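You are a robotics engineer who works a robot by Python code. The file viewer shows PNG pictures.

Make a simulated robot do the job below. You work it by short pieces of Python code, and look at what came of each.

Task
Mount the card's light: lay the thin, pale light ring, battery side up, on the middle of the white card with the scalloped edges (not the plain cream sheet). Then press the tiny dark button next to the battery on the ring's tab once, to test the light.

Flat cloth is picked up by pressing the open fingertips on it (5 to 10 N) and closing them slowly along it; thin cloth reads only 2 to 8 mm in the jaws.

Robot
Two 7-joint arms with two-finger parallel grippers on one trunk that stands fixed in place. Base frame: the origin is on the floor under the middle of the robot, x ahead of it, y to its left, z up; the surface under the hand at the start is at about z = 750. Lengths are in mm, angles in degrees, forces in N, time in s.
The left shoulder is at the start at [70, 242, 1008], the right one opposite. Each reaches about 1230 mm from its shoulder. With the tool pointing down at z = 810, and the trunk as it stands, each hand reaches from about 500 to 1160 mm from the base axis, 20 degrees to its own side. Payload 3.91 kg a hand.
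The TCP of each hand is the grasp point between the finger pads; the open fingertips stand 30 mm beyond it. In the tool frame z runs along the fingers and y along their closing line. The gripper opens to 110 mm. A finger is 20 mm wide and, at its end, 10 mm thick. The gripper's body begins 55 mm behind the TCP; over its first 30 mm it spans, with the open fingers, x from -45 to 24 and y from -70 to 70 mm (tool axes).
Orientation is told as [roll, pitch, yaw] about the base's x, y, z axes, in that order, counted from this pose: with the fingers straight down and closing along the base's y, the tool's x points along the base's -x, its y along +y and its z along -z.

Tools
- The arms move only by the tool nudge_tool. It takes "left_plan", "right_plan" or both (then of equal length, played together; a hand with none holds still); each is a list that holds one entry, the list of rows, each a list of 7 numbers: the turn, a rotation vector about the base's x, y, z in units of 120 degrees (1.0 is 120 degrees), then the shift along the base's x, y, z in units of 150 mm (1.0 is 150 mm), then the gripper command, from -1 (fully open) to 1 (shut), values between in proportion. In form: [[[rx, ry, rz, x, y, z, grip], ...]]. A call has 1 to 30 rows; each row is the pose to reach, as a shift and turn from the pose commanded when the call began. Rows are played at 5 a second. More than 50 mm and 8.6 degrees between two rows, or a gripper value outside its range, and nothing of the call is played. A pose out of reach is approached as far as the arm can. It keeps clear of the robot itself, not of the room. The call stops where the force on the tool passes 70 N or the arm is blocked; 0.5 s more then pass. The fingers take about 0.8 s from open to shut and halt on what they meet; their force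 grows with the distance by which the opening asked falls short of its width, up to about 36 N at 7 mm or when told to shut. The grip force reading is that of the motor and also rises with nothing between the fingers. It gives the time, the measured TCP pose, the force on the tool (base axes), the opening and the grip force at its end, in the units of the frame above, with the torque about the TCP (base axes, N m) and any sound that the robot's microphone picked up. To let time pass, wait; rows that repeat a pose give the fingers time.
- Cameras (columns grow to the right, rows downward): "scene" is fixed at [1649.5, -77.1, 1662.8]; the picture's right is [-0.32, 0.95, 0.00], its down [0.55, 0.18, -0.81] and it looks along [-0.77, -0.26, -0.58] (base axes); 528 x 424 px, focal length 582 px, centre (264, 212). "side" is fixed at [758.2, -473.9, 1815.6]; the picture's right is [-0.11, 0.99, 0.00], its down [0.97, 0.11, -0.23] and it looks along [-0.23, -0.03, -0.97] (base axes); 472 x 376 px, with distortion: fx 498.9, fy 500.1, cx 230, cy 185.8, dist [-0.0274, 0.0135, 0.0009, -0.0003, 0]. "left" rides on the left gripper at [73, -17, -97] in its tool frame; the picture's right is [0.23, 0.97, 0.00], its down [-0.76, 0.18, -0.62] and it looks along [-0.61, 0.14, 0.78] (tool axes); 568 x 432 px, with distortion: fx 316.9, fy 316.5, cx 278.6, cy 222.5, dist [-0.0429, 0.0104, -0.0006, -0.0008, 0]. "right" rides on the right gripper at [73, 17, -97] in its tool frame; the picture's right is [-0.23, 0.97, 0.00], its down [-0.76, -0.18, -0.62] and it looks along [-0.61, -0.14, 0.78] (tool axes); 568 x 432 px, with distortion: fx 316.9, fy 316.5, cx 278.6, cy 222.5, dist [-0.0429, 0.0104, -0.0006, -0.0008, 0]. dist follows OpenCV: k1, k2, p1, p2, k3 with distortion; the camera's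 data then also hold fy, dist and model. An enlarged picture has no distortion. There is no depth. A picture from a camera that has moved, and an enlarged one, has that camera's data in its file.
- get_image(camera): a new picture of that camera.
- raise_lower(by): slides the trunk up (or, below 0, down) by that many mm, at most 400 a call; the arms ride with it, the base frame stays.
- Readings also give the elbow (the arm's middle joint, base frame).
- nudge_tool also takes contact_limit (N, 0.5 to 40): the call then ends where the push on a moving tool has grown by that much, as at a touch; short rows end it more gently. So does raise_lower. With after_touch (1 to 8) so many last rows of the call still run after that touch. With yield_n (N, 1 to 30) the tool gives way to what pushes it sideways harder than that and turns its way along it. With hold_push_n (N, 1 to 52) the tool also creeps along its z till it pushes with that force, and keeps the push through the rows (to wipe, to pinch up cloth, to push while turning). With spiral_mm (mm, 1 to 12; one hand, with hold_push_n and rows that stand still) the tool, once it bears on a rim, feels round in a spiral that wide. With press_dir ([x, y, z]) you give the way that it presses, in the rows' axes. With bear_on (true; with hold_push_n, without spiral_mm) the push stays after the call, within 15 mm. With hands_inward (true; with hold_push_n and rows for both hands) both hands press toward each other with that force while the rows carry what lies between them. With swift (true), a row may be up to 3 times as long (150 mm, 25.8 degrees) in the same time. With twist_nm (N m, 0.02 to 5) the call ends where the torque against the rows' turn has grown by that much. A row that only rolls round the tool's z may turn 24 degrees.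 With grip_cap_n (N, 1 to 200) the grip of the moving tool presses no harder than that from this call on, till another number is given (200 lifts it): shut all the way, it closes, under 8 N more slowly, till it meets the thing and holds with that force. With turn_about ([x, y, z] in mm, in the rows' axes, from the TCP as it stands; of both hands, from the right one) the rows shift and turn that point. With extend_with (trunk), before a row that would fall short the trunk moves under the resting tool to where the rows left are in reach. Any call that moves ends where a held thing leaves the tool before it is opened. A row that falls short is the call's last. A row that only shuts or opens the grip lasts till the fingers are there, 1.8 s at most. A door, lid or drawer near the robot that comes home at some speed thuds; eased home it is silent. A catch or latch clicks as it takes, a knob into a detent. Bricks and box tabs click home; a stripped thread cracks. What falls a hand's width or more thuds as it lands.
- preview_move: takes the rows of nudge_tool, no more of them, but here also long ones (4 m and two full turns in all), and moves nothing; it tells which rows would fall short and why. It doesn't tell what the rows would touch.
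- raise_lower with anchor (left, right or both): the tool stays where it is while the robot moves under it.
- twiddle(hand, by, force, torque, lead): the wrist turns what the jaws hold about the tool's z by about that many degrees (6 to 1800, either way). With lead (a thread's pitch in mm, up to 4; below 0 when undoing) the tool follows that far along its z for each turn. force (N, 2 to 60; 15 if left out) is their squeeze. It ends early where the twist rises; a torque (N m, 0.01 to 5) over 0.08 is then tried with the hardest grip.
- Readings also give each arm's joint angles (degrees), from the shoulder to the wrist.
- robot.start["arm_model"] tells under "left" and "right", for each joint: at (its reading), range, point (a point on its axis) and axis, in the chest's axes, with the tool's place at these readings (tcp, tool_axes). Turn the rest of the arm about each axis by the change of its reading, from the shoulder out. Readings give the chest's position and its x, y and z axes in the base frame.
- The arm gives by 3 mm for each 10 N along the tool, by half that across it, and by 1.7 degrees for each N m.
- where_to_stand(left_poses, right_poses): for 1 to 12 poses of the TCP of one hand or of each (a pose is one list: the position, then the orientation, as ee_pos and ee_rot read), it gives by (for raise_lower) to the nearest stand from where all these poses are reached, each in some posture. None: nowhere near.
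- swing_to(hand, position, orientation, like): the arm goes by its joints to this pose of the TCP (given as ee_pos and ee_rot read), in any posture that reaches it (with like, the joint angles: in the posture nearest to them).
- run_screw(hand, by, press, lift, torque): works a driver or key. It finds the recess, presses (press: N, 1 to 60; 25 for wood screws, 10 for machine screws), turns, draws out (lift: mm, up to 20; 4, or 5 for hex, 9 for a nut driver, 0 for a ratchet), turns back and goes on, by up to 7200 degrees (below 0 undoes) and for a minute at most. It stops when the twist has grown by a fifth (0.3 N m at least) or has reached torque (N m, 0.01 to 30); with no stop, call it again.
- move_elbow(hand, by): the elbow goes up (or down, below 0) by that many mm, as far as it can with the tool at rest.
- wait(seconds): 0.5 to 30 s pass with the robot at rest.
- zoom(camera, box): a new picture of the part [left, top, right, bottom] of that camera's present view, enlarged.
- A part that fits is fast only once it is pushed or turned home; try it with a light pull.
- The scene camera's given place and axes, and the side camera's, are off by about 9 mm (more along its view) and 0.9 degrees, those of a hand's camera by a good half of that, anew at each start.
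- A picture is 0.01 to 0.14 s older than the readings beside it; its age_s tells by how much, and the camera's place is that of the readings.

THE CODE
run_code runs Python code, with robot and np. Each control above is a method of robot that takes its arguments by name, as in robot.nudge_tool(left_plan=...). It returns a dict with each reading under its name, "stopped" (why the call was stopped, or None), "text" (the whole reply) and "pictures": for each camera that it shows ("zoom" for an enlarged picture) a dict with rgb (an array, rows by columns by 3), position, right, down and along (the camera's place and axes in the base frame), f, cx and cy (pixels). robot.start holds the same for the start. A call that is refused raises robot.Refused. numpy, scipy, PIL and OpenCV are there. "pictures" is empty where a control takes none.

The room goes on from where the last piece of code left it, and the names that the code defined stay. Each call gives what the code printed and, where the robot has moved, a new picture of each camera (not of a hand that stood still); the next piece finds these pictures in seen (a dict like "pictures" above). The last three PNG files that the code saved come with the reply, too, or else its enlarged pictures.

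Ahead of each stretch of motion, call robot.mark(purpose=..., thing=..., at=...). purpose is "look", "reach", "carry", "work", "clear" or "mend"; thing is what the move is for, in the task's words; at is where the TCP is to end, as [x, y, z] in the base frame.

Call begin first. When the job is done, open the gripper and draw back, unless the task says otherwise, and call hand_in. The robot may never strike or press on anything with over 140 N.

Request:
begin()

```text
The code runs in /workdir/runs/start0.
t: 0.0
left_ee_pos: [885.3, -56.4, 936.1]
left_ee_rot: [0.1, -0.1, 0.0]
left_wrist_force: [-0.2, 1.0, -0.2]
left_wrist_torque: [0.0, -0.04, -0.01]
left_finger_gap: 109.9
left_finger_force: 0.1
left_joint angles: [79.2, 10.7, -57.5, 75.6, 70.1, -115.6, 57.1]
left_elbow: [599.1, 312.5, 927.1]
right_ee_pos: [519.6, -741.9, 1038.1]
right_ee_rot: [0.2, 0.0, -0.2]
right_wrist_force: [-0.7, 0.2, 0.8]
right_wrist_torque: [0.01, -0.03, 0.02]
right_finger_gap: 110.2
right_finger_force: 0.1
right_joint angles: [29.0, 110.9, -21.0, 104.0, 109.8, -94.2, 6.0]
right_elbow: [13.4, -753.0, 1182.8]
trunk travel left (down, up): [-453.0, 487.0]
chest position: [8.5, -4.8, 1007.9]
chest axes: [[1.0, 0.0, -0.008], [0.0, 1.0, 0.0048], [0.008, -0.0048, 1.0]]
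at 0 s; pictures: scene, right, left, side
```

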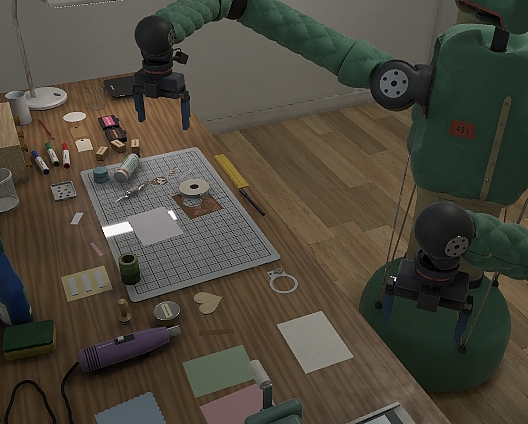

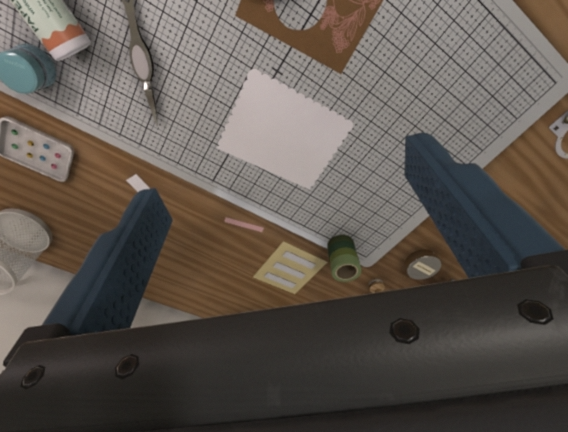

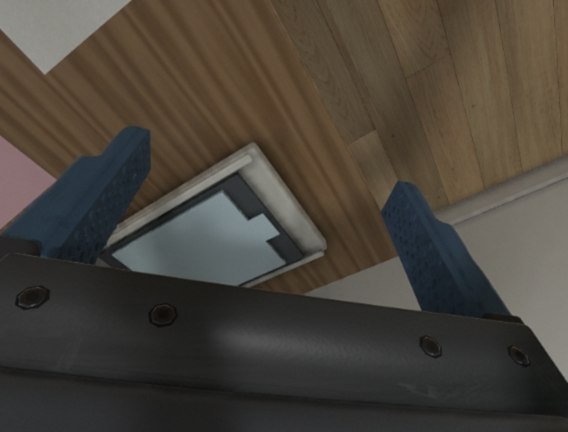

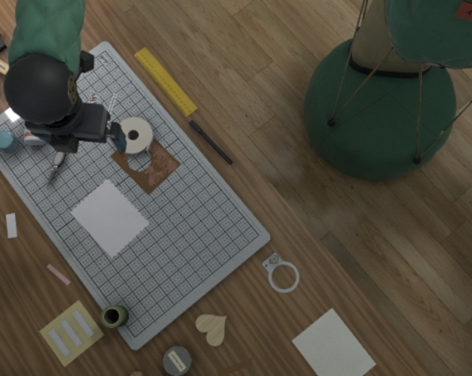

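```python
from PIL import Image
import cv2
print(robot.start.keys())
for k,v in robot.start['pictures'].items():
    print(k,{a:b for a,b in v.items() if a!='rgb'})
print(robot.start['arm_model'])
z1=robot.zoom(camera='side',box=[250,242,314,302])
z2=robot.zoom(camera='scene',box=[255,255,315,305])
z3=robot.zoom(camera='side',box=[55,165,165,270])
for z in (z1,z2,z3):
    print(z['text']); print({a:(b if a!='rgb' else b.shape) for a,b in z['pictures']['zoom'].items()})
```

```text
dict_keys(['stopped', 'text', 't', 'left_ee_pos', 'left_ee_rot', 'left_wrist_force', 'left_wrist_torque', 'left_finger_gap', 'left_finger_force', 'left_joint angles', 'left_elbow', 'right_ee_pos', 'right_ee_rot', 'right_wrist_force', 'right_wrist_torque', 'right_finger_gap', 'right_finger_force', 'right_joint angles', 'right_elbow', 'trunk travel left (down, up)', 'chest position', 'chest axes', 'pictures', 'arm_model'])
scene {'position': array([1649.5,  -77.1, 1662.8]), 'right': array([-0.3151,  0.9491,  0.    ]), 'down': array([ 0.5532,  0.1836, -0.8125]), 'along': array([-0.7712, -0.256 , -0.5829]), 'f': 582.5, 'cx': 264.0, 'cy': 212.0, 'age_s': 0.104}
right {'position': array([ 445.4, -724.7, 1135.2]), 'right': array([0.2285, 0.9736, 0.0025]), 'down': array([ 0.7617, -0.1803,  0.6223]), 'along': array([ 0.6063, -0.1403, -0.7828]), 'f': 316.9, 'cx': 278.6, 'cy': 222.5, 'fy': 316.5, 'dist': array([-0.0429,  0.0104, -0.0006, -0.0008,  0.    ]), 'model': 'radial', 'age_s': 0.034}
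left {'position': array([ 813.2,  -71.9, 1033.8]), 'right': array([-0.2274,  0.9737,  0.0018]), 'down': array([0.7622, 0.1769, 0.6226]), 'along': array([ 0.606 ,  0.143 , -0.7825]), 'f': 316.9, 'cx': 278.6, 'cy': 222.5, 'fy': 316.5, 'dist': array([-0.0429,  0.0104, -0.0006, -0.0008,  0.    ]), 'model': 'radial', 'age_s': 0.025}
side {'position': array([ 758.2, -473.9, 1815.6]), 'right': array([-0.1142,  0.9935,  0.    ]), 'down': array([ 0.9671,  0.1111, -0.2287]), 'along': array([-0.2272, -0.0261, -0.9735]), 'f': 498.9, 'cx': 230.0, 'cy': 185.8, 'fy': 500.1, 'dist': array([-0.0274,  0.0135,  0.0009, -0.0003,  0.    ]), 'model': 'radial', 'age_s': 0.11}
{'left': {'at': [79.19, 10.74, -57.45, 75.62, 70.07, -115.56, 57.1], 'range': [[-66.0, 170.0], [-23.0, 147.0], [-147.0, 147.0], [2.0, 144.0], [-164.0, 164.0], [-115.0, 115.0], [-172.0, 172.0]], 'point': [[61.9, 160.8, 0.5], [61.9, 247.4, 0.0], [218.7, 277.5, -28.8], [593.9, 317.0, -77.2], [703.5, 210.9, -17.1], [867.6, -45.1, 134.0], [868.4, -45.5, 79.0]], 'axis': [[0.0, -1.0, 0.0048], [0.1797, 0.0048, 0.9837], [-0.9665, -0.1854, 0.1775], [-0.0529, -0.5327, -0.8446], [-0.4832, 0.7539, -0.4452], [-0.8396, -0.5432, -0.0084], [-0.0154, 0.0083, 0.9998]], 'slides': [False, False, False, False, False, False, False], 'tcp': [870.5, -46.6, -56.0], 'tool_axes': [[-0.9999, -0.0001, -0.0154], [0.0001, 1.0, -0.0083], [0.0154, -0.0083, -0.9998]]}, 'right': {'at': [28.99, 110.93, -20.97, 104.01, 109.83, -94.2, 5.97], 'range': [[-66.0, 170.0], [-23.0, 147.0], [-147.0, 147.0], [2.0, 144.0], [-164.0, 164.0], [-115.0, 115.0], [-172.0, 172.0]], 'point': [[61.9, -151.0, 2.0], [61.9, -237.6, 2.4], [33.4, -388.9, 53.6], [3.1, -746.6, 179.4], [163.9, -765.0, 206.2], [500.3, -730.2, 235.8], [501.1, -730.7, 180.8]], 'axis': [[0.0, -1.0, 0.0048],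 [-0.8708, -0.0023, -0.4916], [-0.1757, -0.9325, 0.3156], [-0.1171, 0.3382, 0.9338], [0.9909, 0.1024, 0.0872], [0.1019, -0.9947, 0.0098], [0.0149, -0.0083, -0.9999]], 'slides': [False, False, False, False, False, False, False], 'tcp': [503.1, -731.8, 45.8], 'tool_axes': [[-0.9999, 0.002, -0.0149], [0.0021, 1.0, -0.0083], [0.0149, -0.0083, -0.9999]]}}
6.27 times; it has an f, cx and cy of its own
{'position': array([ 758.2, -473.9, 1815.6]), 'right': array([-0.1142,  0.9935,  0.    ]), 'down': array([ 0.9671,  0.1111, -0.2287]), 'along': array([-0.2272, -0.0261, -0.9735]), 'f': 3129.3, 'cx': -90.9, 'cy': -351.9, 'age_s': 0.11, 'rgb': (376, 472, 3)}
8.48 times; it has an f, cx and cy of its own
{'position': array([1649.5,  -77.1, 1662.8]), 'right': array([-0.3151,  0.9491,  0.    ]), 'down': array([ 0.5532,  0.1836, -0.8125]), 'along': array([-0.7712, -0.256 , -0.5829]), 'f': 4939.3, 'cx': 85.9, 'cy': -364.6, 'age_s': 0.104, 'rgb': (424, 528, 3)}
3.58 times; it has an f, cx and cy of its own
{'position': array([ 758.2, -473.9, 1815.6]), 'right': array([-0.1142,  0.9935,  0.    ]), 'down': array([ 0.9671,  0.1111, -0.2287]), 'along': array([-0.2272, -0.0261, -0.9735]), 'f': 1787.5, 'cx': 666.8, 'cy': 74.6, 'age_s': 0.11, 'rgb': (376, 472, 3)}
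at 0 s; pictures: 002_zoom.png, 003_zoom.png, 004_zoom.png
```

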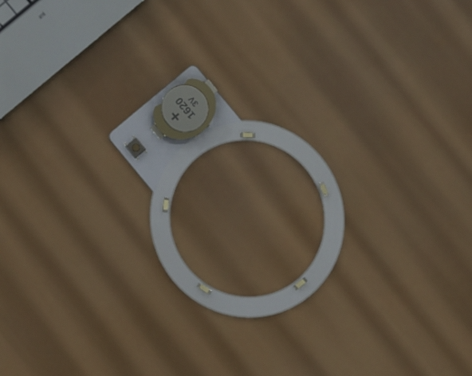

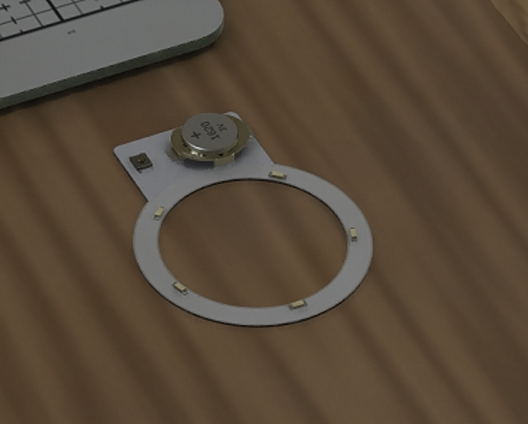

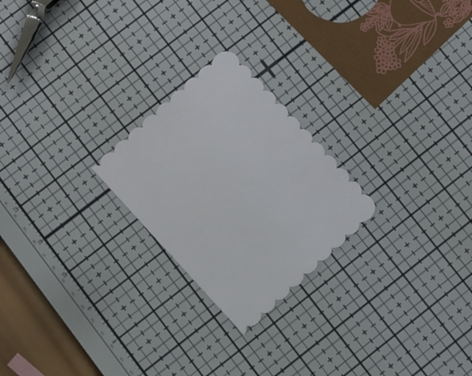

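```python
def ray(c,u,v):
    if 'dist' in c and c.get('dist') is not None:
        K=np.array([[c['f'],0,c['cx']],[0,c.get('fy',c['f']),c['cy']],[0,0,1]])
        p=cv2.undistortPoints(np.array([[[u,v]]],float),K,np.array(c['dist'],float))[0,0]
    else: p=[(u-c['cx'])/c['f'],(v-c['cy'])/c.get('fy',c['f'])]
    d=np.array(c['right'])*p[0]+np.array(c['down'])*p[1]+np.array(c['along'])
    return np.array(c['position'],float),d/np.linalg.norm(d)
def onz(c,u,v,z):
    o,d=ray(c,u,v); return o+d*(z-o[2])/d[2]
def tri(*rs):
    A=np.zeros((3,3));b=np.zeros(3)
    for o,d in rs:
        M=np.eye(3)-np.outer(d,d);A+=M;b+=M@o
    p=np.linalg.solve(A,b)
    return p,[np.linalg.norm(np.cross(p-o,d)) for o,d in rs]
def proj(c,p):
    q=np.array(p,float)-c['position']; x,y,z=q@c['right'],q@c['down'],q@c['along']
    x/=z;y/=z
    if c.get('dist') is not None:
        k1,k2,p1,p2,k3=c['dist'];r=x*x+y*y;s=1+k1*r+k2*r*r+k3*r**3
        x,y=x*s+2*p1*x*y+p2*(r+2*x*x),y*s+p1*(r+2*y*y)+2*p2*x*y
    return np.array([c['cx']+c['f']*x,c['cy']+c.get('fy',c['f'])*y])
np.set_printoptions(precision=2,suppress=True)
S=z1['pictures']['zoom'];C=z2['pictures']['zoom'];S3=z3['pictures']['zoom']
pts={'btn':((136,148),(140,160)),'l1':((248,134),(277,174)),'l2':((324,190),(353,233)),'l3':((300,284),(297,304)),'l4':((205,289),(180,287)),'l5':((166,205),(159,213)),'bat':((185,108),(210,133)),'c1':((108,135),(113,148))}
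for k,(a,b) in pts.items():
    print(k,tri(ray(S,*a),ray(C,*b)),onz(S,*a,751),onz(C,*b,751))
for a in [(248,219),(150,219),(345,219),(248,121),(248,318),(194,64)]: print(a,onz(S,*a,751))
for a in [(92,167),(227,45),(380,207),(245,334)]: print(a,onz(S3,*a,753))
R0=robot.start['pictures']['right']
for a in [(217,147),(252,68),(354,123),(310,190)]: print(a,onz(R0,*a,753))
z4=robot.zoom(camera='scene',box=[105,190,200,260])
z5=robot.zoom(camera='right',box=[200,55,370,205])
z6=robot.zoom(camera='scene',box=[265,263,291,284])
```

```text
btn (array([ 668.35, -397.12,  741.39]), [np.float64(9.740348982145107), np.float64(9.740348982145267)]) [ 672.84 -406.77  751.  ] [ 674.07 -385.17  751.  ]
l1 (array([ 659.2 , -359.68,  738.74]), [np.float64(9.460672886112038), np.float64(9.460672886112093)]) [ 663.87 -369.71  751.  ] [ 667.68 -347.67  751.  ]
l2 (array([ 675.2 , -332.68,  738.3 ]), [np.float64(9.007761769368408), np.float64(9.00776176936827)]) [ 679.53 -342.69  751.  ] [ 684.02 -321.33  751.  ]
l3 (array([ 707.58, -338.69,  739.18]), [np.float64(8.504889112459596), np.float64(8.504889112459571)]) [ 711.29 -348.04  751.  ] [ 715.46 -327.9   751.  ]
l4 (array([ 712.84, -370.36,  740.91]), [np.float64(8.719279989780215), np.float64(8.71927998978034)]) [ 716.54 -379.37  751.  ] [ 719.02 -359.46  751.  ]
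l5 (array([ 686.3 , -385.44,  740.45]), [np.float64(9.361140801590125), np.float64(9.361140801589812)]) [ 690.53 -394.93  751.  ] [ 692.97 -373.65  751.  ]
bat (array([ 653.05, -381.7 ,  742.66]), [np.float64(9.974818236449028), np.float64(9.974818236449154)]) [ 657.63 -391.64  751.  ] [ 657.28 -370.16  751.  ]
c1 (array([ 664.84, -406.6 ,  740.24]), [np.float64(10.131569950385881), np.float64(10.131569950386027)]) [ 669.6  -416.58  751.  ] [ 671.7  -393.79  751.  ]
(248, 219) [ 692.   -367.19  751.  ]
(150, 219) [ 695.75 -399.81  751.  ]
(345, 219) [ 688.28 -334.89  751.  ]
(248, 121) [ 659.54 -370.1   751.  ]
(248, 318) [ 724.32 -364.28  751.  ]
(194, 64) [ 642.54 -390.    751.  ]
(92, 167) [ 606.7  -840.39  753.  ]
(227, 45) [ 522.48 -772.37  753.  ]
(380, 207) [ 610.96 -664.09  753.  ]
(245, 334) [ 694.97 -731.89  753.  ]
(217, 147) [ 600.98 -842.36  753.  ]
(252, 68) [ 519.69 -771.63  753.  ]
(354, 123) [ 609.4  -666.13  753.  ]
(310, 190) [ 694.04 -736.08  753.  ]
at 0 s; pictures: 005_zoom.png, 006_zoom.png, 007_zoom.png
```

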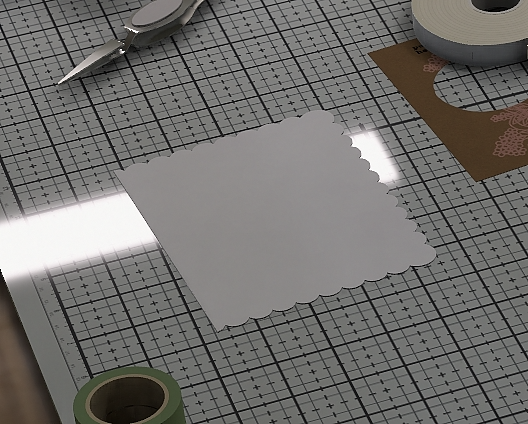

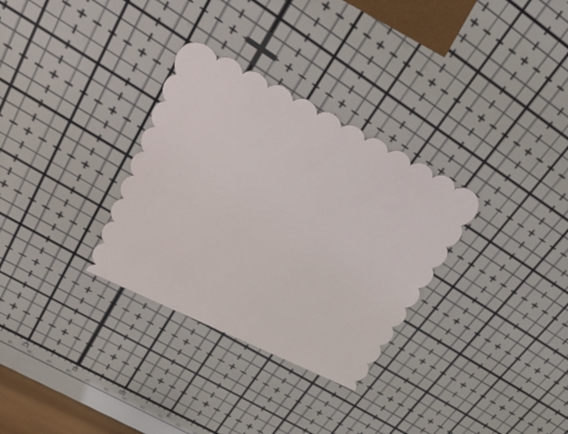

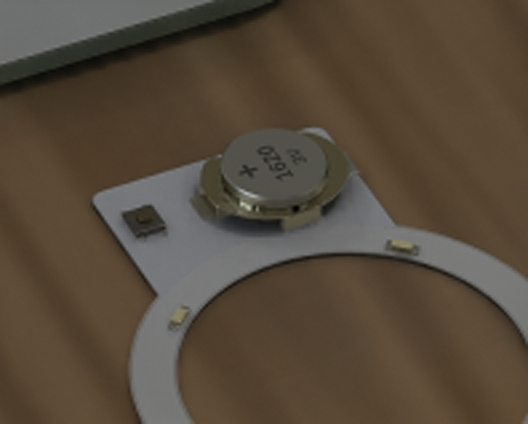

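```python
from scipy.spatial.transform import Rotation as Rot
B=np.diag([-1.,1,-1])
def Rof(rpy): return Rot.from_euler('xyz',rpy,degrees=True).as_matrix()@B
def G(gap): return float(np.clip(1-2*gap/110,-1,1))
last=robot.start
def tool2base(r,p): return np.array(r['right_ee_pos'])+Rof(r['right_ee_rot'])@np.array(p,float)
def draw(c,pts,name,scale=1):
    im=cv2.resize(np.ascontiguousarray(c['rgb']),None,fx=scale,fy=scale,interpolation=cv2.INTER_CUBIC)
    for p in pts:
        u,v=(proj(c,p)+.5)*scale-.5
        cv2.drawMarker(im,(int(round(u)),int(round(v))),(255,0,0),cv2.MARKER_CROSS,7,1)
    Image.fromarray(im).save(name)
fp=[tool2base(last,(x,y,30)) for x in(-10,0,10) for y in (-65,-55,55,65)]
za=robot.zoom(camera='right',box=[90,165,220,265])['pictures']['zoom']
zb=robot.zoom(camera='right',box=[370,105,500,205])['pictures']['zoom']
for z in (za,zb): z['rgb']=np.clip(z['rgb']*1.7,0,255).astype(np.uint8)
draw(za,fp,'a.png');draw(zb,fp,'b.png')
print(robot.where_to_stand(right_poses=[[657,-382,781,0,0,-44.4],[575,-778,784,0,0,-39.5]])['text'])
p0=np.array(last['right_ee_pos'])
rows=[[0,0,-44.4/120,*((np.array(p)-p0)/150),0] for p in ([657,-382,850],[657,-382,781],[657,-382,850],[575,-778,850],[575,-778,784])]
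print(robot.preview_move(right_plan=[rows])['text'])
```

```text
by: 0.0
every row is in reach
at 0 s; pictures: scene, side, a.png, b.png
```

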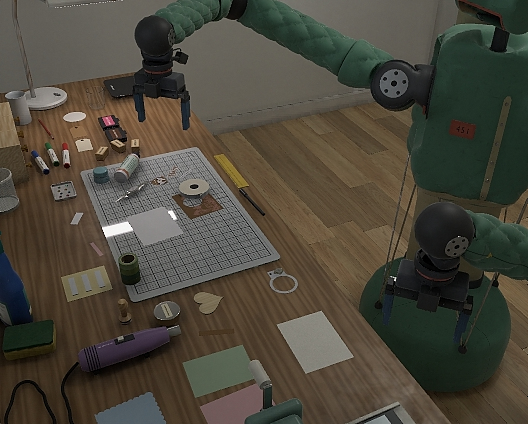

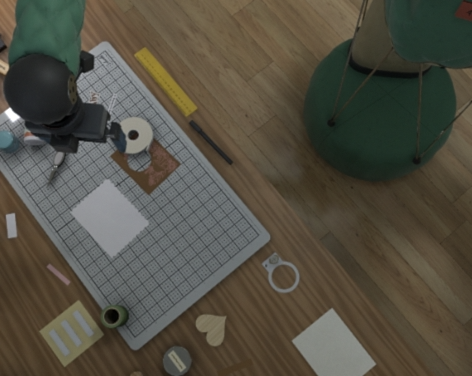

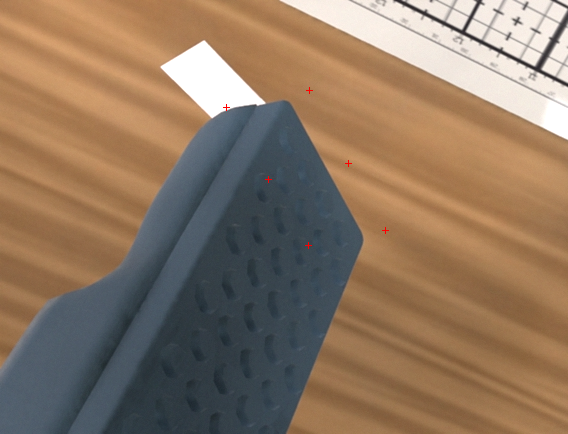

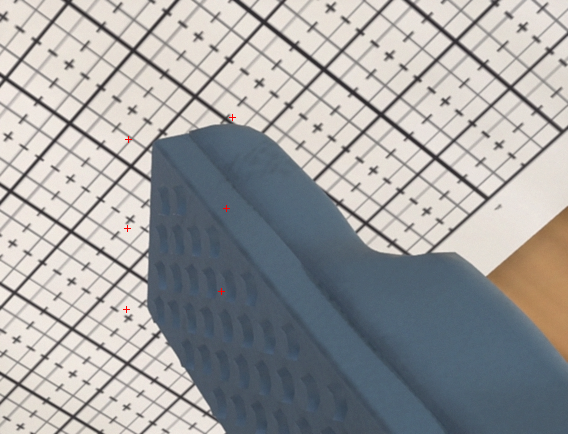

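```python
cmd={'p':np.array(last['right_ee_pos'],float),'R':Rof(last['right_ee_rot']),'gap':110.}
log=[]
def rows_to(p,rpy=None,gap=None,n=10,via=None):
    p0,R0_,g0=cmd['p'],cmd['R'],cmd['gap']
    R1=R0_ if rpy is None else Rof(rpy); g1=g0 if gap is None else gap
    rv=Rot.from_matrix(R1@R0_.T).as_rotvec(degrees=True)
    cp=[p0]+[np.array(v,float) for v in (via or [])]+[np.array(p,float)]
    rows=[]
    for i in range(1,n+1):
        t=i/n;s=.5-.5*np.cos(np.pi*t)
        q=list(cp)
        while len(q)>1: q=[a*(1-s)+b*s for a,b in zip(q[:-1],q[1:])]
        rows.append([float(x) for x in (*(rv*s/120),*((q[0]-p0)/150),G(g0+(g1-g0)*s))])
    return rows,R1,g1
def show(r):
    print({k:r[k] for k in ('t','stopped','right_ee_pos','right_ee_rot','right_wrist_force','right_wrist_torque','right_finger_gap','right_finger_force')})
def go(p,rpy=None,gap=None,n=10,via=None,**kw):
    global last
    rows,R1,g1=rows_to(p,rpy,gap,n,via)
    r=robot.nudge_tool(right_plan=[rows],**kw); last=r; log.append(r)
    cmd.update(p=np.array(p,float) if not r['stopped'] else np.array(r['right_ee_pos'],float),R=R1,gap=g1)
    print(r['text']); return r
robot.mark(purpose='reach',thing='light ring',at=[657,-382,865])
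r1=go([657,-382,865],[0,0,-44.4],gap=44,n=16,via=[[620,-470,980]])
```

```text
t: 4.2
left_ee_pos: [885.2, -56.7, 936.5]
left_ee_rot: [0.1, 0.0, 0.0]
left_wrist_force: [-1.4, -0.4, 0.5]
left_wrist_torque: [-0.01, -0.02, -0.01]
left_finger_gap: 109.9
left_finger_force: 0.0
left_joint angles: [79.3, 10.6, -57.5, 75.8, 70.1, -115.8, 57.4]
left_elbow: [601.9, 311.8, 924.3]
right_ee_pos: [656.7, -379.7, 866.8]
right_ee_rot: [0.1, 0.0, -44.4]
right_wrist_force: [-1.1, -0.4, -0.4]
right_wrist_torque: [0.0, 0.02, -0.01]
right_finger_gap: 44.1
right_finger_force: 0.0
right_joint angles: [-31.0, 132.3, 19.6, 118.8, 115.5, -58.5, 84.9]
right_elbow: [290.2, -631.8, 1311.6]
right joints allow a turn about the tool's z of: [100.0, -260.0]
trunk travel left (down, up): [-453.0, 487.0]
chest position: [10.0, -4.1, 1007.3]
chest axes: [[1.0, 0.0001, -0.0099], [0.0, 1.0, 0.0031], [0.0099, -0.0031, 0.9999]]
at 4 s; pictures: scene, right, side
```

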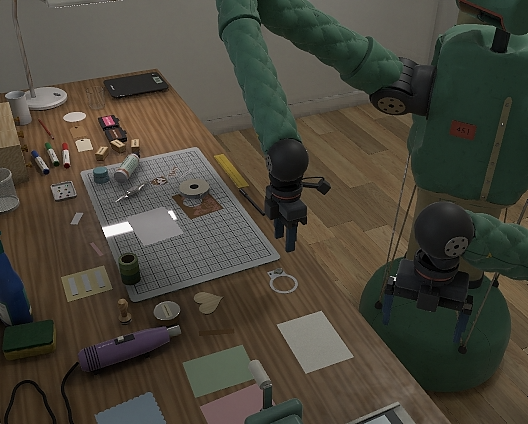

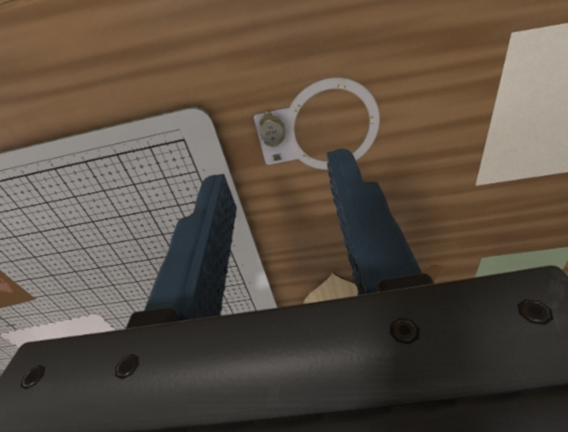

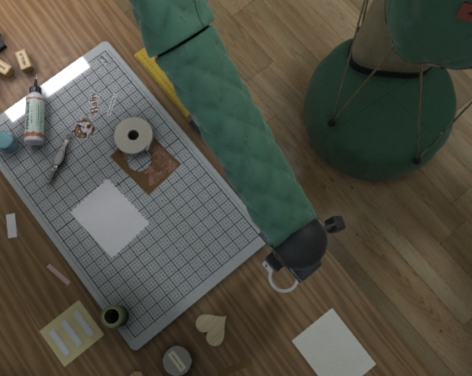

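```python
def Z(cam,box): return robot.zoom(camera=cam,box=box)['pictures']['zoom']
h1=Z('right',[245,70,385,176])
h1b=Z('right',[195,135,365,235])
h1c=Z('right',[235,103,325,172])
print({a:b for a,b in h1.items() if a!='rgb'})
full1=seen['right']
```

```text
{'position': array([ 616.3, -317.8,  964.4]), 'right': array([0.84, 0.54, 0.  ]), 'down': array([ 0.42, -0.66,  0.62]), 'along': array([ 0.33, -0.52, -0.78]), 'f': 1269.4, 'cx': 135.4, 'cy': 620.3, 'age_s': 0.029}
at 4 s; pictures: 015_zoom.png, 016_zoom.png, 017_zoom.png
```

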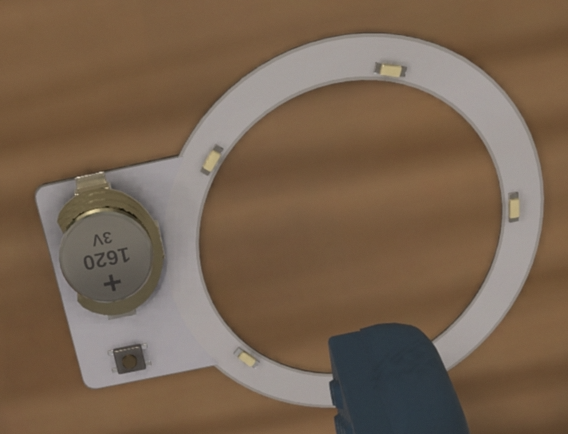

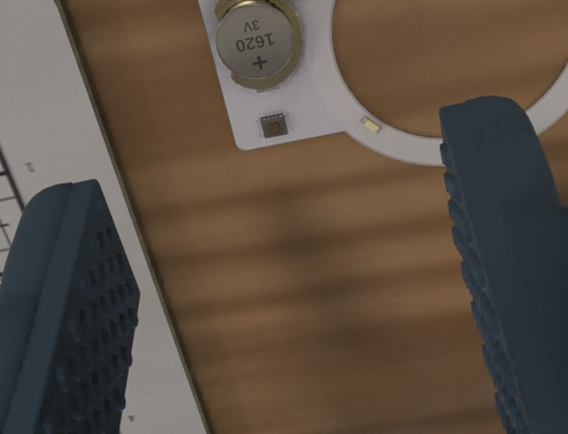

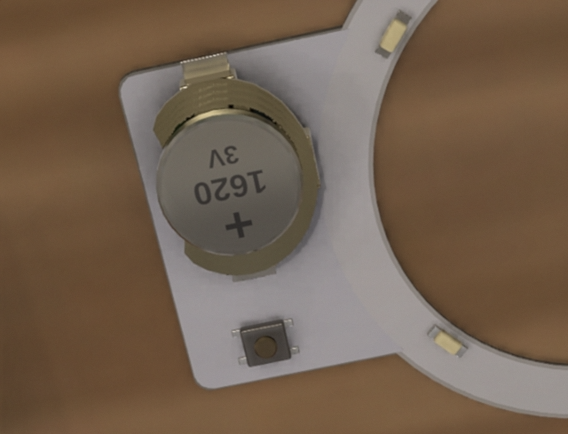

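```python
from scipy.optimize import least_squares
def fix(c,r,x):
    Rt=Rof(r['right_ee_rot']); D=Rot.from_rotvec(Rt@np.radians(x[3:6])).as_matrix()
    c=dict(c); c['position']=np.array(c['position'])+Rt@x[:3]
    for k in('right','down','along'): c[k]=D@np.array(c[k])
    return c
fobs=[(za,robot.start,(288,99),(1,-1)),(za,robot.start,(364,240),(-1,-1)),(zb,robot.start,(153,142),(1,1)),(zb,robot.start,(148,309),(-1,1)),
(h1b,r1,(97,179),(1,-1)),(h1b,r1,(140,295),(-1,-1)),(h1b,r1,(439,107),(1,1))]
def fres(x):
    o=[]
    for c,r,uv,(sx,sy) in fobs:
        p=tool2base(r,(sx*(10+x[7]),sy*(r['right_finger_gap']/2+x[6]),30+x[8]))
        o+=list((proj(fix(c,r,x),p)-uv)/2.)
    return o
def prior(x): return list(x[:3]/4)+list(x[3:6]/.4)+[(x[6]-.4)/.5,(x[7]+.2)/.5,x[8]/.7]
s=least_squares(lambda x:fres(x)+prior(x),np.zeros(9)); X=s.x; print(X,np.array(fres(X))*2)
P1={'btn':(130,361),'l1':(211,160),'l2':(391,70),'l3':(514,208),'l4':None,'l5':(247,358),'bat':(105,258),'c1':(86,390),'c2':(33,186),'j1':(217,365),'j2':(180,155)}
for k,uv in P1.items():
    if uv: print(k,onz(h1,*uv,751 if k!='bat' else 756),onz(fix(h1,r1,X),*uv,751 if k!='bat' else 756))
for a in [(217,147),(252,68),(354,123),(310,190)]: print(a,onz(fix(R0,robot.start,X),*a,753))
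```

```text
[-1.11  1.35  3.99  0.39 -0.02  0.32  0.96 -0.49 -0.12] [-0.58  8.89  0.    2.79 -2.14  4.95  0.36  4.41 -0.42 -7.53  1.26 -9.78
  2.3  -9.5 ]
btn [ 673.68 -409.18  751.  ] [ 672.97 -408.75  751.  ]
l1 [ 665.44 -370.88  751.  ] [ 665.05 -371.03  751.  ]
l2 [ 681.63 -343.74  751.  ] [ 681.02 -344.46  751.  ]
l3 [ 713.71 -349.86  751.  ] [ 712.4  -350.62  751.  ]
l5 [ 691.56 -397.12  751.  ] [ 690.55 -396.94  751.  ]
bat [ 658.41 -393.    756.  ] [ 658.06 -392.7   756.  ]
c1 [ 669.9  -418.65  751.  ] [ 669.22 -418.05  751.  ]
c2 [ 642.55 -390.55  751.  ] [ 642.5  -390.28  751.  ]
j1 [ 687.7  -401.25  751.  ] [ 686.75 -400.99  751.  ]
j2 [ 660.62 -372.96  751.  ] [ 660.31 -373.06  751.  ]
(217, 147) [ 600.29 -843.44  753.  ]
(252, 68) [ 519.95 -772.78  753.  ]
(354, 123) [ 609.09 -668.89  753.  ]
(310, 190) [ 692.72 -738.52  753.  ]
at 4 s; pictures: none, as the robot has not moved
```

```python
def camtool(c,r):
    Rt=Rof(r['right_ee_rot'])
    return Rt.T@(c['position']-np.array(r['right_ee_pos'])),Rt.T@np.c_[c['right'],c['down'],c['along']]
np.set_printoptions(precision=4,suppress=True)
print(camtool(R0,robot.start)); print(camtool(h1,r1)); print(camtool(za,robot.start)); print(camtool(r1['pictures']['right'],r1) if r1['pictures'] else None);print(camtool(full1,r1))
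np.set_printoptions(precision=2,suppress=True)
Mc=(camtool(R0,robot.start)[1]+camtool(h1,r1)[1])/2
Mc=Rot.from_matrix(Mc).as_matrix(); pc=np.array([73.,17,-97])
def frame(c):
    Rt=np.c_[c['right'],c['down'],c['along']]@Mc.T
    return np.array(c['position'])-Rt@pc,Rt
def fix(c,x):
    _,Rt=frame(c); D=Rot.from_rotvec(Rt@np.radians(x[3:6])).as_matrix()
    c=dict(c); c['position']=np.array(c['position'])+Rt@x[:3]
    for k in('right','down','along'): c[k]=D@np.array(c[k])
    return c
def fres(x):
    o=[]
    for c,r,uv,(sx,sy) in fobs:
        t,Rt=frame(c)
        p=t+Rt@np.array((sx*(10+x[7]),sy*(r['right_finger_gap']/2+x[6]),30+x[8]))
        o+=list((proj(fix(c,x),p)-uv)/2.)
    return o
s=least_squares(lambda x:fres(x)+prior(x),np.zeros(9)); X=s.x; print(X,np.array(fres(X))*2)
for k,uv in P1.items():
    if uv: print(k,onz(fix(h1,X),*uv,751 if k!='bat' else 756))
print(frame(h1)[0],frame(R0)[0])
```

```text
(array([ 74.2596,  17.2797, -97.0403]), array([[-0.2251, -0.7623, -0.6068],
       [ 0.9744, -0.1755, -0.1409],
       [ 0.0009, -0.6229,  0.7823]]))
(array([ 72.1739,  16.1298, -97.572 ]), array([[-0.2278, -0.7632, -0.6048],
       [ 0.9737, -0.1787, -0.1413],
       [-0.0002, -0.621 ,  0.7839]]))
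(array([ 74.2596,  17.2797, -97.0403]), array([[-0.2251, -0.7623, -0.6068],
       [ 0.9744, -0.1755, -0.1409],
       [ 0.0009, -0.6229,  0.7823]]))
None
(array([ 72.1739,  16.1298, -97.572 ]), array([[-0.2278, -0.7632, -0.6048],
       [ 0.9737, -0.1787, -0.1413],
       [-0.0002, -0.621 ,  0.7839]]))
[-0.49 -1.09  3.34 -0.27  0.07 -0.27  0.81 -0.32 -0.1 ] [ 0.06  0.88  0.9  -0.92 -0.02 -1.33  0.76  1.15 -0.81 -0.04  0.02 -0.95
 -1.21  1.16]
btn [ 673.25 -407.61  751.  ]
l1 [ 665.   -370.02  751.  ]
l2 [ 680.85 -343.26  751.  ]
l3 [ 712.49 -349.15  751.  ]
l5 [ 690.81 -395.71  751.  ]
bat [ 658.14 -391.78  756.  ]
c1 [ 669.57 -416.91  751.  ]
c2 [ 642.56 -389.43  751.  ]
j1 [ 687.02 -399.78  751.  ]
j2 [ 660.27 -372.09  751.  ]
[ 656.58 -380.83  867.27] [ 518.47 -741.6  1038.23]
at 4 s; pictures: none, as the robot has not moved
```

```python
def here(): return frame(robot.get_image(camera='right')['pictures']['right'])[0]
cmd['p']=np.array([656.4,-381.3,866.3])
robot.mark(purpose='reach',thing='light ring',at=[660,-393,806])
r2=go([660,-393,806],[0,0,-45.5],gap=32,n=7)
h2=Z('right',[225,95,425,245])
h2b=Z('right',[225,135,335,218])
print(frame(h2))
```

```text
t: 6.2
left_ee_pos: [885.1, -56.6, 936.5]
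left_ee_rot: [0.1, 0.0, 0.0]
left_wrist_force: [-0.2, -0.3, -0.1]
left_wrist_torque: [0.0, 0.04, 0.0]
left_finger_gap: 109.9
left_finger_force: 0.1
left_joint angles: [79.3, 10.6, -57.4, 75.8, 70.1, -115.8, 57.4]
left_elbow: [601.9, 311.8, 924.3]
right_ee_pos: [659.1, -391.9, 806.4]
right_ee_rot: [-0.2, 0.2, -45.2]
right_wrist_force: [-0.3, -0.3, 0.7]
right_wrist_torque: [0.02, 0.02, -0.01]
right_finger_gap: 30.9
right_finger_force: 0.0
right_joint angles: [-36.1, 132.3, 17.9, 118.2, 111.5, -53.6, 86.6]
right_elbow: [317.3, -634.8, 1287.0]
right joints allow a turn about the tool's z of: [90.0, -260.0]
trunk travel left (down, up): [-453.0, 487.0]
chest position: [10.1, -4.1, 1007.3]
chest axes: [[0.9999, 0.0, -0.0101], [0.0, 1.0, 0.0031], [0.0101, -0.0031, 0.9999]]
(array([ 659.51, -393.03,  806.67]), array([[-0.7 ,  0.71, -0.  ],
       [ 0.71,  0.7 , -0.  ],
       [ 0.  , -0.  , -1.  ]]))
at 6 s; pictures: scene, right, side, 019_zoom.png, 020_zoom.png
```

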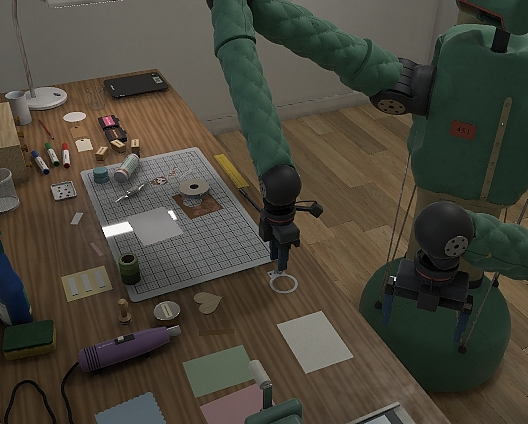

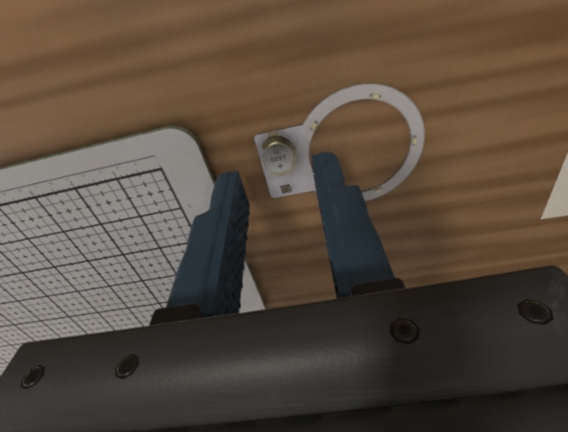

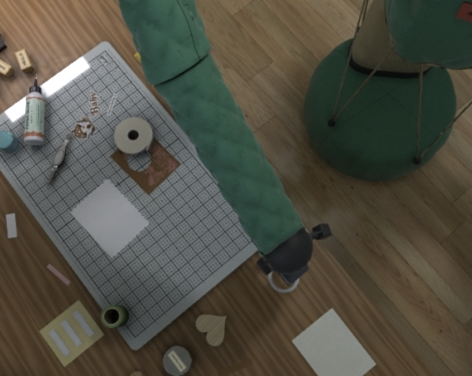

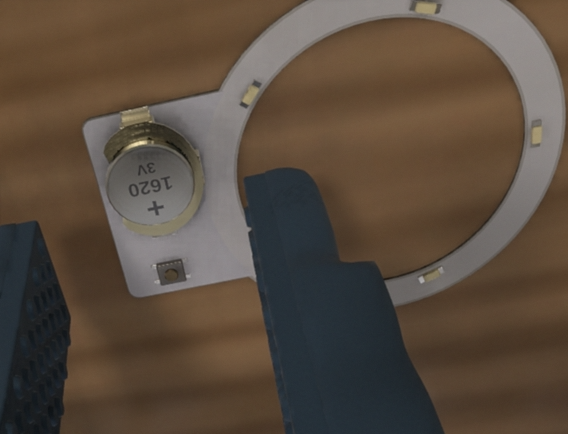

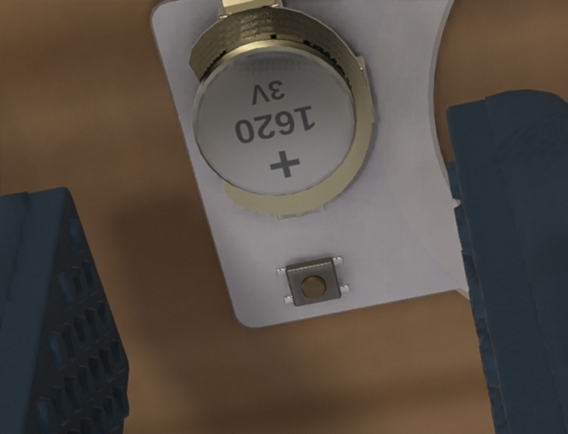

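```python
P2={'btn':(171,275),'l1':(251,95),'l2':(426,8),'l3':(537,133),'l4':(431,275),'bat':(151,186),'c1':(133,299),'c2':(80,120),'j2':(219,91)}
for k in P2:
    if P1.get(k): print(k,tri(ray(fix(h1,X),*P1[k]),ray(fix(h2,X),*P2[k])),onz(fix(h2,X),*P2[k],751))
for k,a,b in [('plus',(239,224),(285,164)),('btn',(265,347),(314,287)),('j1',(398,352),(456,290))]:
    print(k,tri(ray(fix(h1c,X),*a),ray(fix(h2b,X),*b)))
for zz in (754,756,758):
    e=[onz(fix(h2b,X),*u,zz) for u in [(197,130),(355,115),(265,52),(286,194)]]
    print(zz,np.linalg.norm(e[0]-e[1]),np.linalg.norm(e[2]-e[3]),np.mean(e,0))
s2=Z('scene',[258,245,308,297])
```

```text
btn (array([ 671.07, -404.44,  758.7 ]), [np.float64(0.11081088692716506), np.float64(0.11081088692723276)]) [ 673.76 -408.55  751.  ]
l1 (array([ 662.77, -367.8 ,  760.45]), [np.float64(0.08613858083637642), np.float64(0.08613858083645048)]) [ 665.64 -370.43  751.  ]
l2 (array([ 680.1 , -343.15,  753.62]), [np.float64(0.19791139890953982), np.float64(0.19791139890956358)]) [ 681.24 -343.57  751.  ]
l3 (array([ 711.45, -348.84,  753.26]), [np.float64(0.018872934212031893), np.float64(0.018872934212174626)]) [ 712.86 -349.14  751.  ]
bat (array([ 656.86, -389.28,  762.74]), [np.float64(0.14237718099325355), np.float64(0.14237718099319205)]) [ 660.12 -394.21  751.  ]
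c1 (array([ 668.14, -413.96,  757.11]), [np.float64(0.16743328188433057), np.float64(0.16743328188431753)]) [ 670.34 -417.42  751.  ]
c2 (array([ 641.43, -386.48,  759.8 ]), [np.float64(0.007195184582854323), np.float64(0.007195184582956113)]) [ 642.78 -390.    751.  ]
j2 (array([ 658.51, -370.32,  758.83]), [np.float64(0.24001732222344224), np.float64(0.24001732222351643)]) [ 660.54 -372.77  751.  ]
plus (array([ 659.92, -392.28,  762.71]), [np.float64(0.03720179984295674), np.float64(0.03720179984320326)])
btn (array([ 671.12, -404.57,  758.54]), [np.float64(0.03450583896389204), np.float64(0.03450583896378149)])
j1 (array([ 684.62, -397.85,  756.75]), [np.float64(0.14969812194073706), np.float64(0.14969812194079893)])
754 15.66889743500066 15.536346347457604 [ 659.29 -392.96  754.  ]
756 15.454788504755683 15.324048672386953 [ 658.75 -392.11  756.  ]
758 15.240679574510494 15.111750997316346 [ 658.21 -391.25  758.  ]
at 6 s; pictures: 022_zoom.png
```

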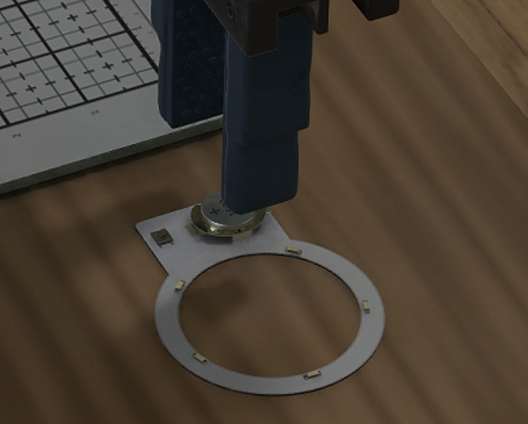

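```python
def shiftcam(c,p,uv):
    c=dict(c); d=np.array(uv)-proj(c,p); c['cx']+=d[0]; c['cy']+=d[1]; print('shift',d); return c
t,Rt=frame(h2)
s2c=shiftcam(s2,t+Rt@np.array([-9.7,-16.2,30]),(172,128))
draw(s2c,[t+Rt@np.array([x,y,30]) for x in(-9.7,9.7) for y in (-26,-16.2,16.2,26)],'a.png',2)
Q={'btn':(162,235),'l1':(293,249),'l2':(366,305),'l3':(311,373),'l4':(200,357),'c1':(134,224)}
for k in Q: print(k,tri(ray(s2c,*Q[k]),ray(fix(h2,X),*P2[k])))
print('plus',tri(ray(s2c,215,211),ray(fix(h2b,X),285,164)))
```

```text
shift [76.11 21.34]
btn (array([ 673.35, -408.08,  752.17]), [np.float64(0.1275159689757169), np.float64(0.1275159689756731)])
l1 (array([ 665.73, -370.76,  750.8 ]), [np.float64(0.2660936991194027), np.float64(0.2660936991193094)])
l2 (array([ 681.52, -344.01,  750.5 ]), [np.float64(0.39526276473646355), np.float64(0.39526276473657257)])
l3 (array([ 713.32, -350.06,  750.56]), [np.float64(0.8619480210498272), np.float64(0.8619480210496973)])
l4 (array([ 717.56, -381.68,  751.14]), [np.float64(0.44635164125279037), np.float64(0.4463516412529758)])
c1 (array([ 670.3 , -417.59,  751.13]), [np.float64(0.2060011666164002), np.float64(0.20600116661634385)])
plus (array([ 662.04, -395.73,  755.35]), [np.float64(0.1024189396133057), np.float64(0.1024189396134428)])
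at 6 s; pictures: a.png
```

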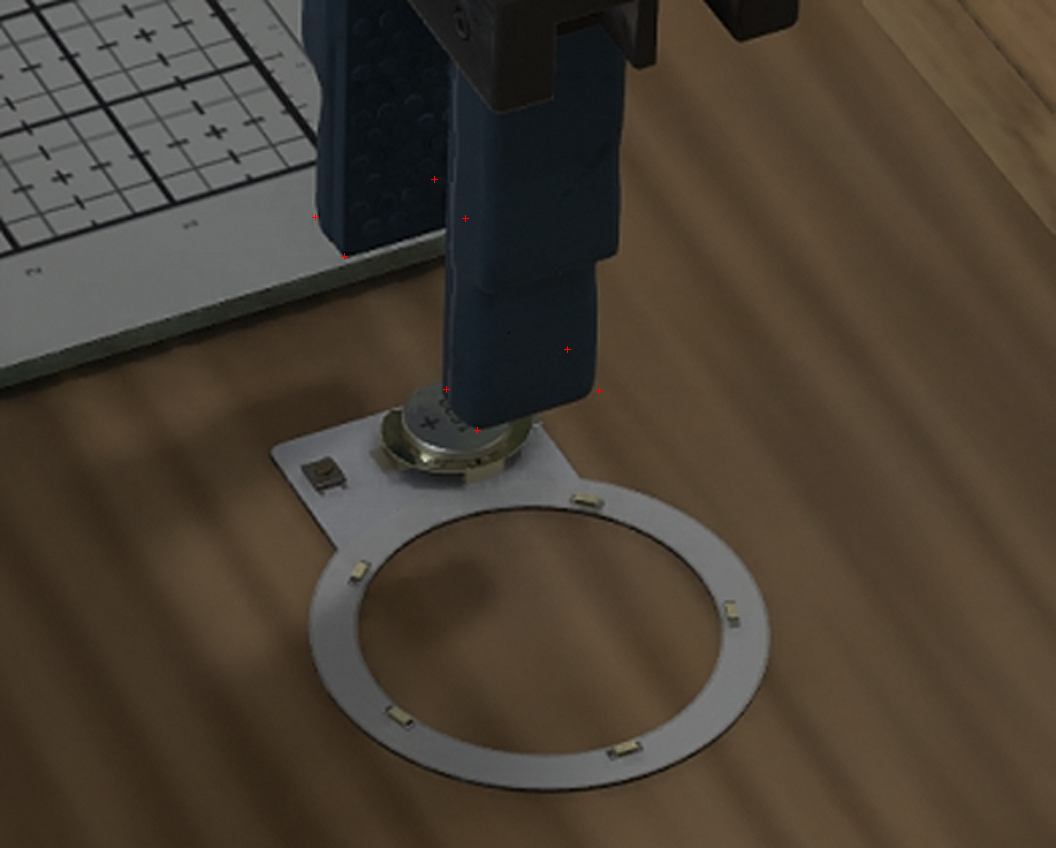

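```python
cmd['p']=frame(h2)[0]
robot.mark(purpose='reach',thing='light ring',at=[661.3,-393.6,781.4])
r3=go([661.3,-393.6,781.4],n=7,contact_limit=3)
h3=Z('right',[225,140,345,230])
s3=Z('scene',[258,255,303,297])
print(frame(h3)[0])
```

```text
t: 7.9
left_ee_pos: [885.2, -56.6, 936.5]
left_ee_rot: [0.1, 0.0, 0.0]
left_wrist_force: [-0.2, 0.1, -0.6]
left_wrist_torque: [0.04, -0.03, -0.03]
left_finger_gap: 109.9
left_finger_force: 0.0
left_joint angles: [79.3, 10.6, -57.4, 75.8, 70.1, -115.8, 57.4]
left_elbow: [601.9, 311.8, 924.3]
right_ee_pos: [660.7, -393.5, 779.9]
right_ee_rot: [-0.2, 0.2, -45.2]
right_wrist_force: [0.6, 0.0, 0.8]
right_wrist_torque: [0.02, -0.05, 0.01]
right_finger_gap: 30.9
right_finger_force: 0.7
right_joint angles: [-38.6, 132.7, 17.6, 117.9, 109.8, -51.4, 87.4]
right_elbow: [332.4, -629.6, 1280.2]
right joints allow a turn about the tool's z of: [90.0, -260.0]
trunk travel left (down, up): [-453.0, 487.0]
chest position: [10.2, -4.1, 1007.3]
chest axes: [[0.9999, 0.0, -0.0102], [0.0, 1.0, 0.0031], [0.0102, -0.0031, 0.9999]]
[ 660.76 -393.32  780.58]
at 8 s; pictures: scene, right, side, 024_zoom.png, 025_zoom.png
```

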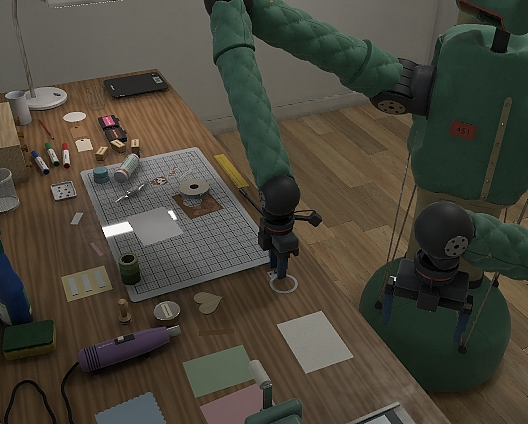

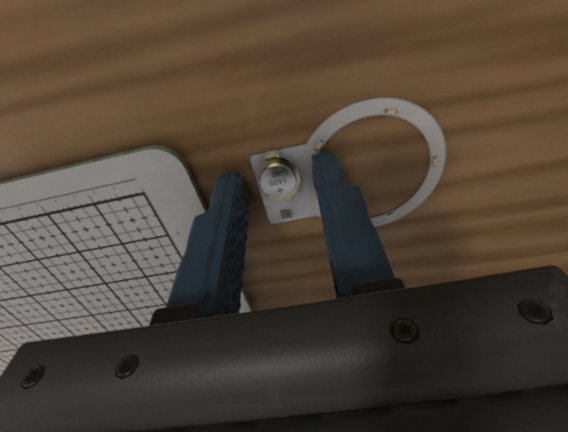

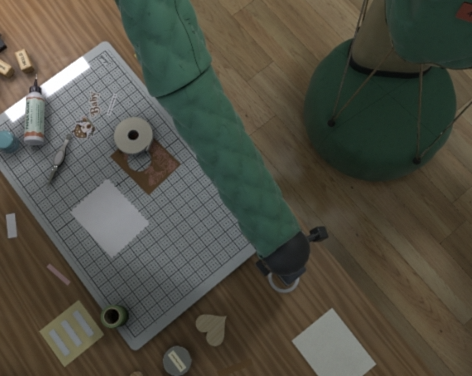

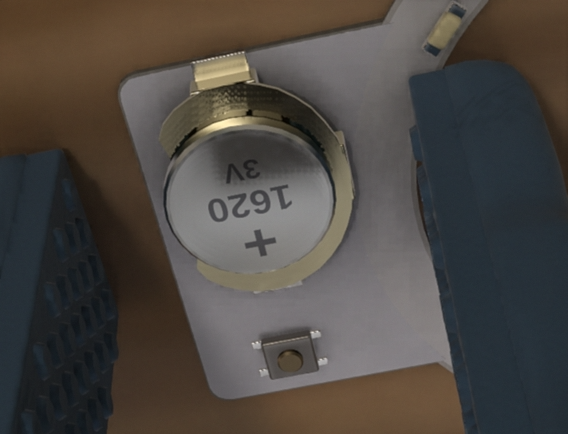

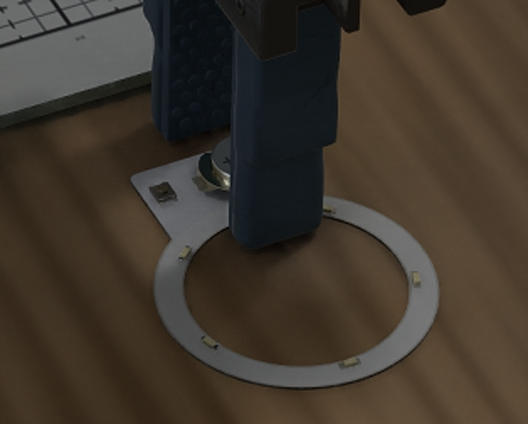

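```python
t,Rt=frame(h3)
def scn(c):
    c=dict(c); k=c['f']/s2['f']; c['cx']+=76.11*k; c['cy']+=21.34*k; return c
s3b=Z('scene',[262,258,292,282])
c=scn(s3b); c['rgb']=np.clip(c['rgb']*1.8,0,255).astype(np.uint8)
draw(c,[t+Rt@np.array([x,y,30]) for x in(-9.7,9.7) for y in (-26,-16.2,16.2,26)],'a.png',2)
for k,a,b in [('btn',(163,190),(290,361)),('c1',(130,177),(215,402)),('l1',(328,210),(444,29))]:
    print(k,tri(ray(scn(s3),*a),ray(fix(h3,X),*b)))
```

```text
btn (array([ 673.41, -407.53,  751.86]), [np.float64(0.7409955863562924), np.float64(0.7409955863564189)])
c1 (array([ 670.11, -416.92,  750.6 ]), [np.float64(0.5989953430025334), np.float64(0.5989953430025001)])
l1 (array([ 665.76, -369.93,  750.16]), [np.float64(0.37391587553472083), np.float64(0.37391587553464933)])
at 8 s; pictures: a.png
```

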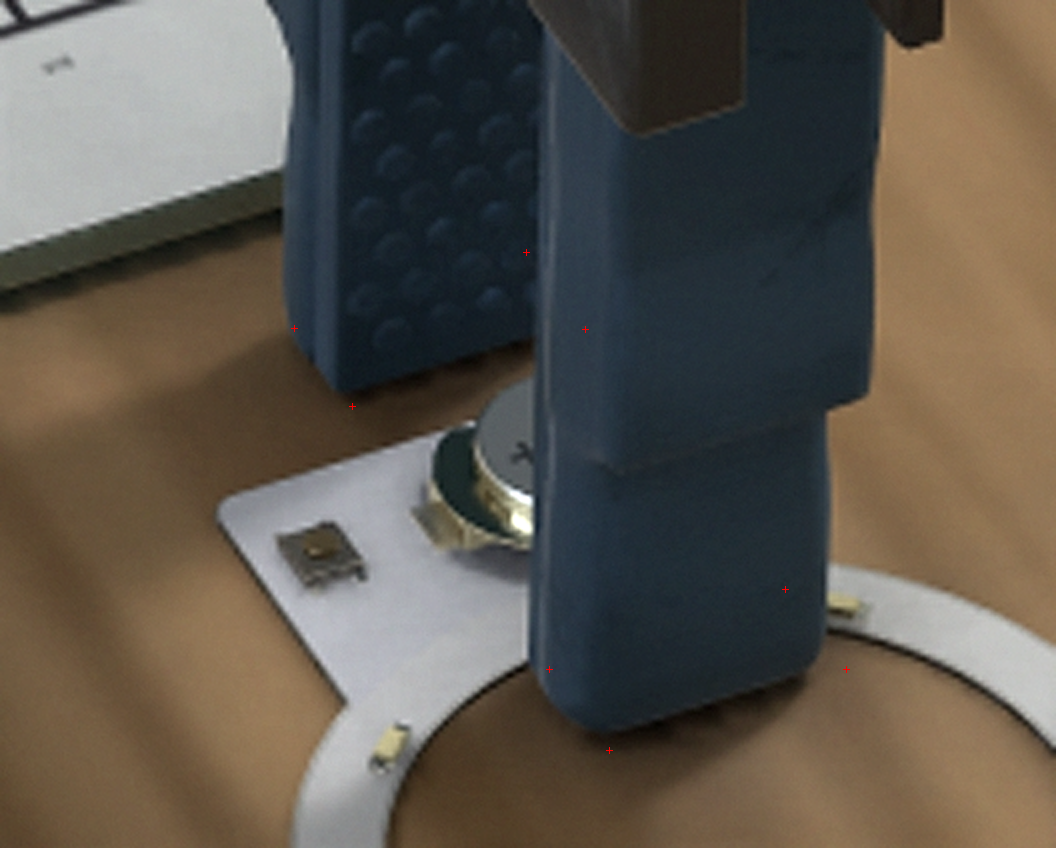

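```python
robot.mark(purpose='reach',thing='light ring',at=[661.3,-393.6,781.4])
r4=robot.nudge_tool(right_plan=[[[0,0,0,0,0,0,1]]],grip_cap_n=12); cmd['gap']=0; last=r4
show(r4)
h4=Z('right',[225,85,455,245])
s4=Z('scene',[258,255,303,297])
```

```text
{'t': 9.5, 'stopped': None, 'right_ee_pos': [660.9, -392.5, 780.1], 'right_ee_rot': [0.3, 0.1, -45.7], 'right_wrist_force': [4.7, 2.2, 1.9], 'right_wrist_torque': [0.04, -0.09, 0.01], 'right_finger_gap': 15.8, 'right_finger_force': 10.4}
at 10 s; pictures: scene, right, side, 029_zoom.png, 030_zoom.png
```

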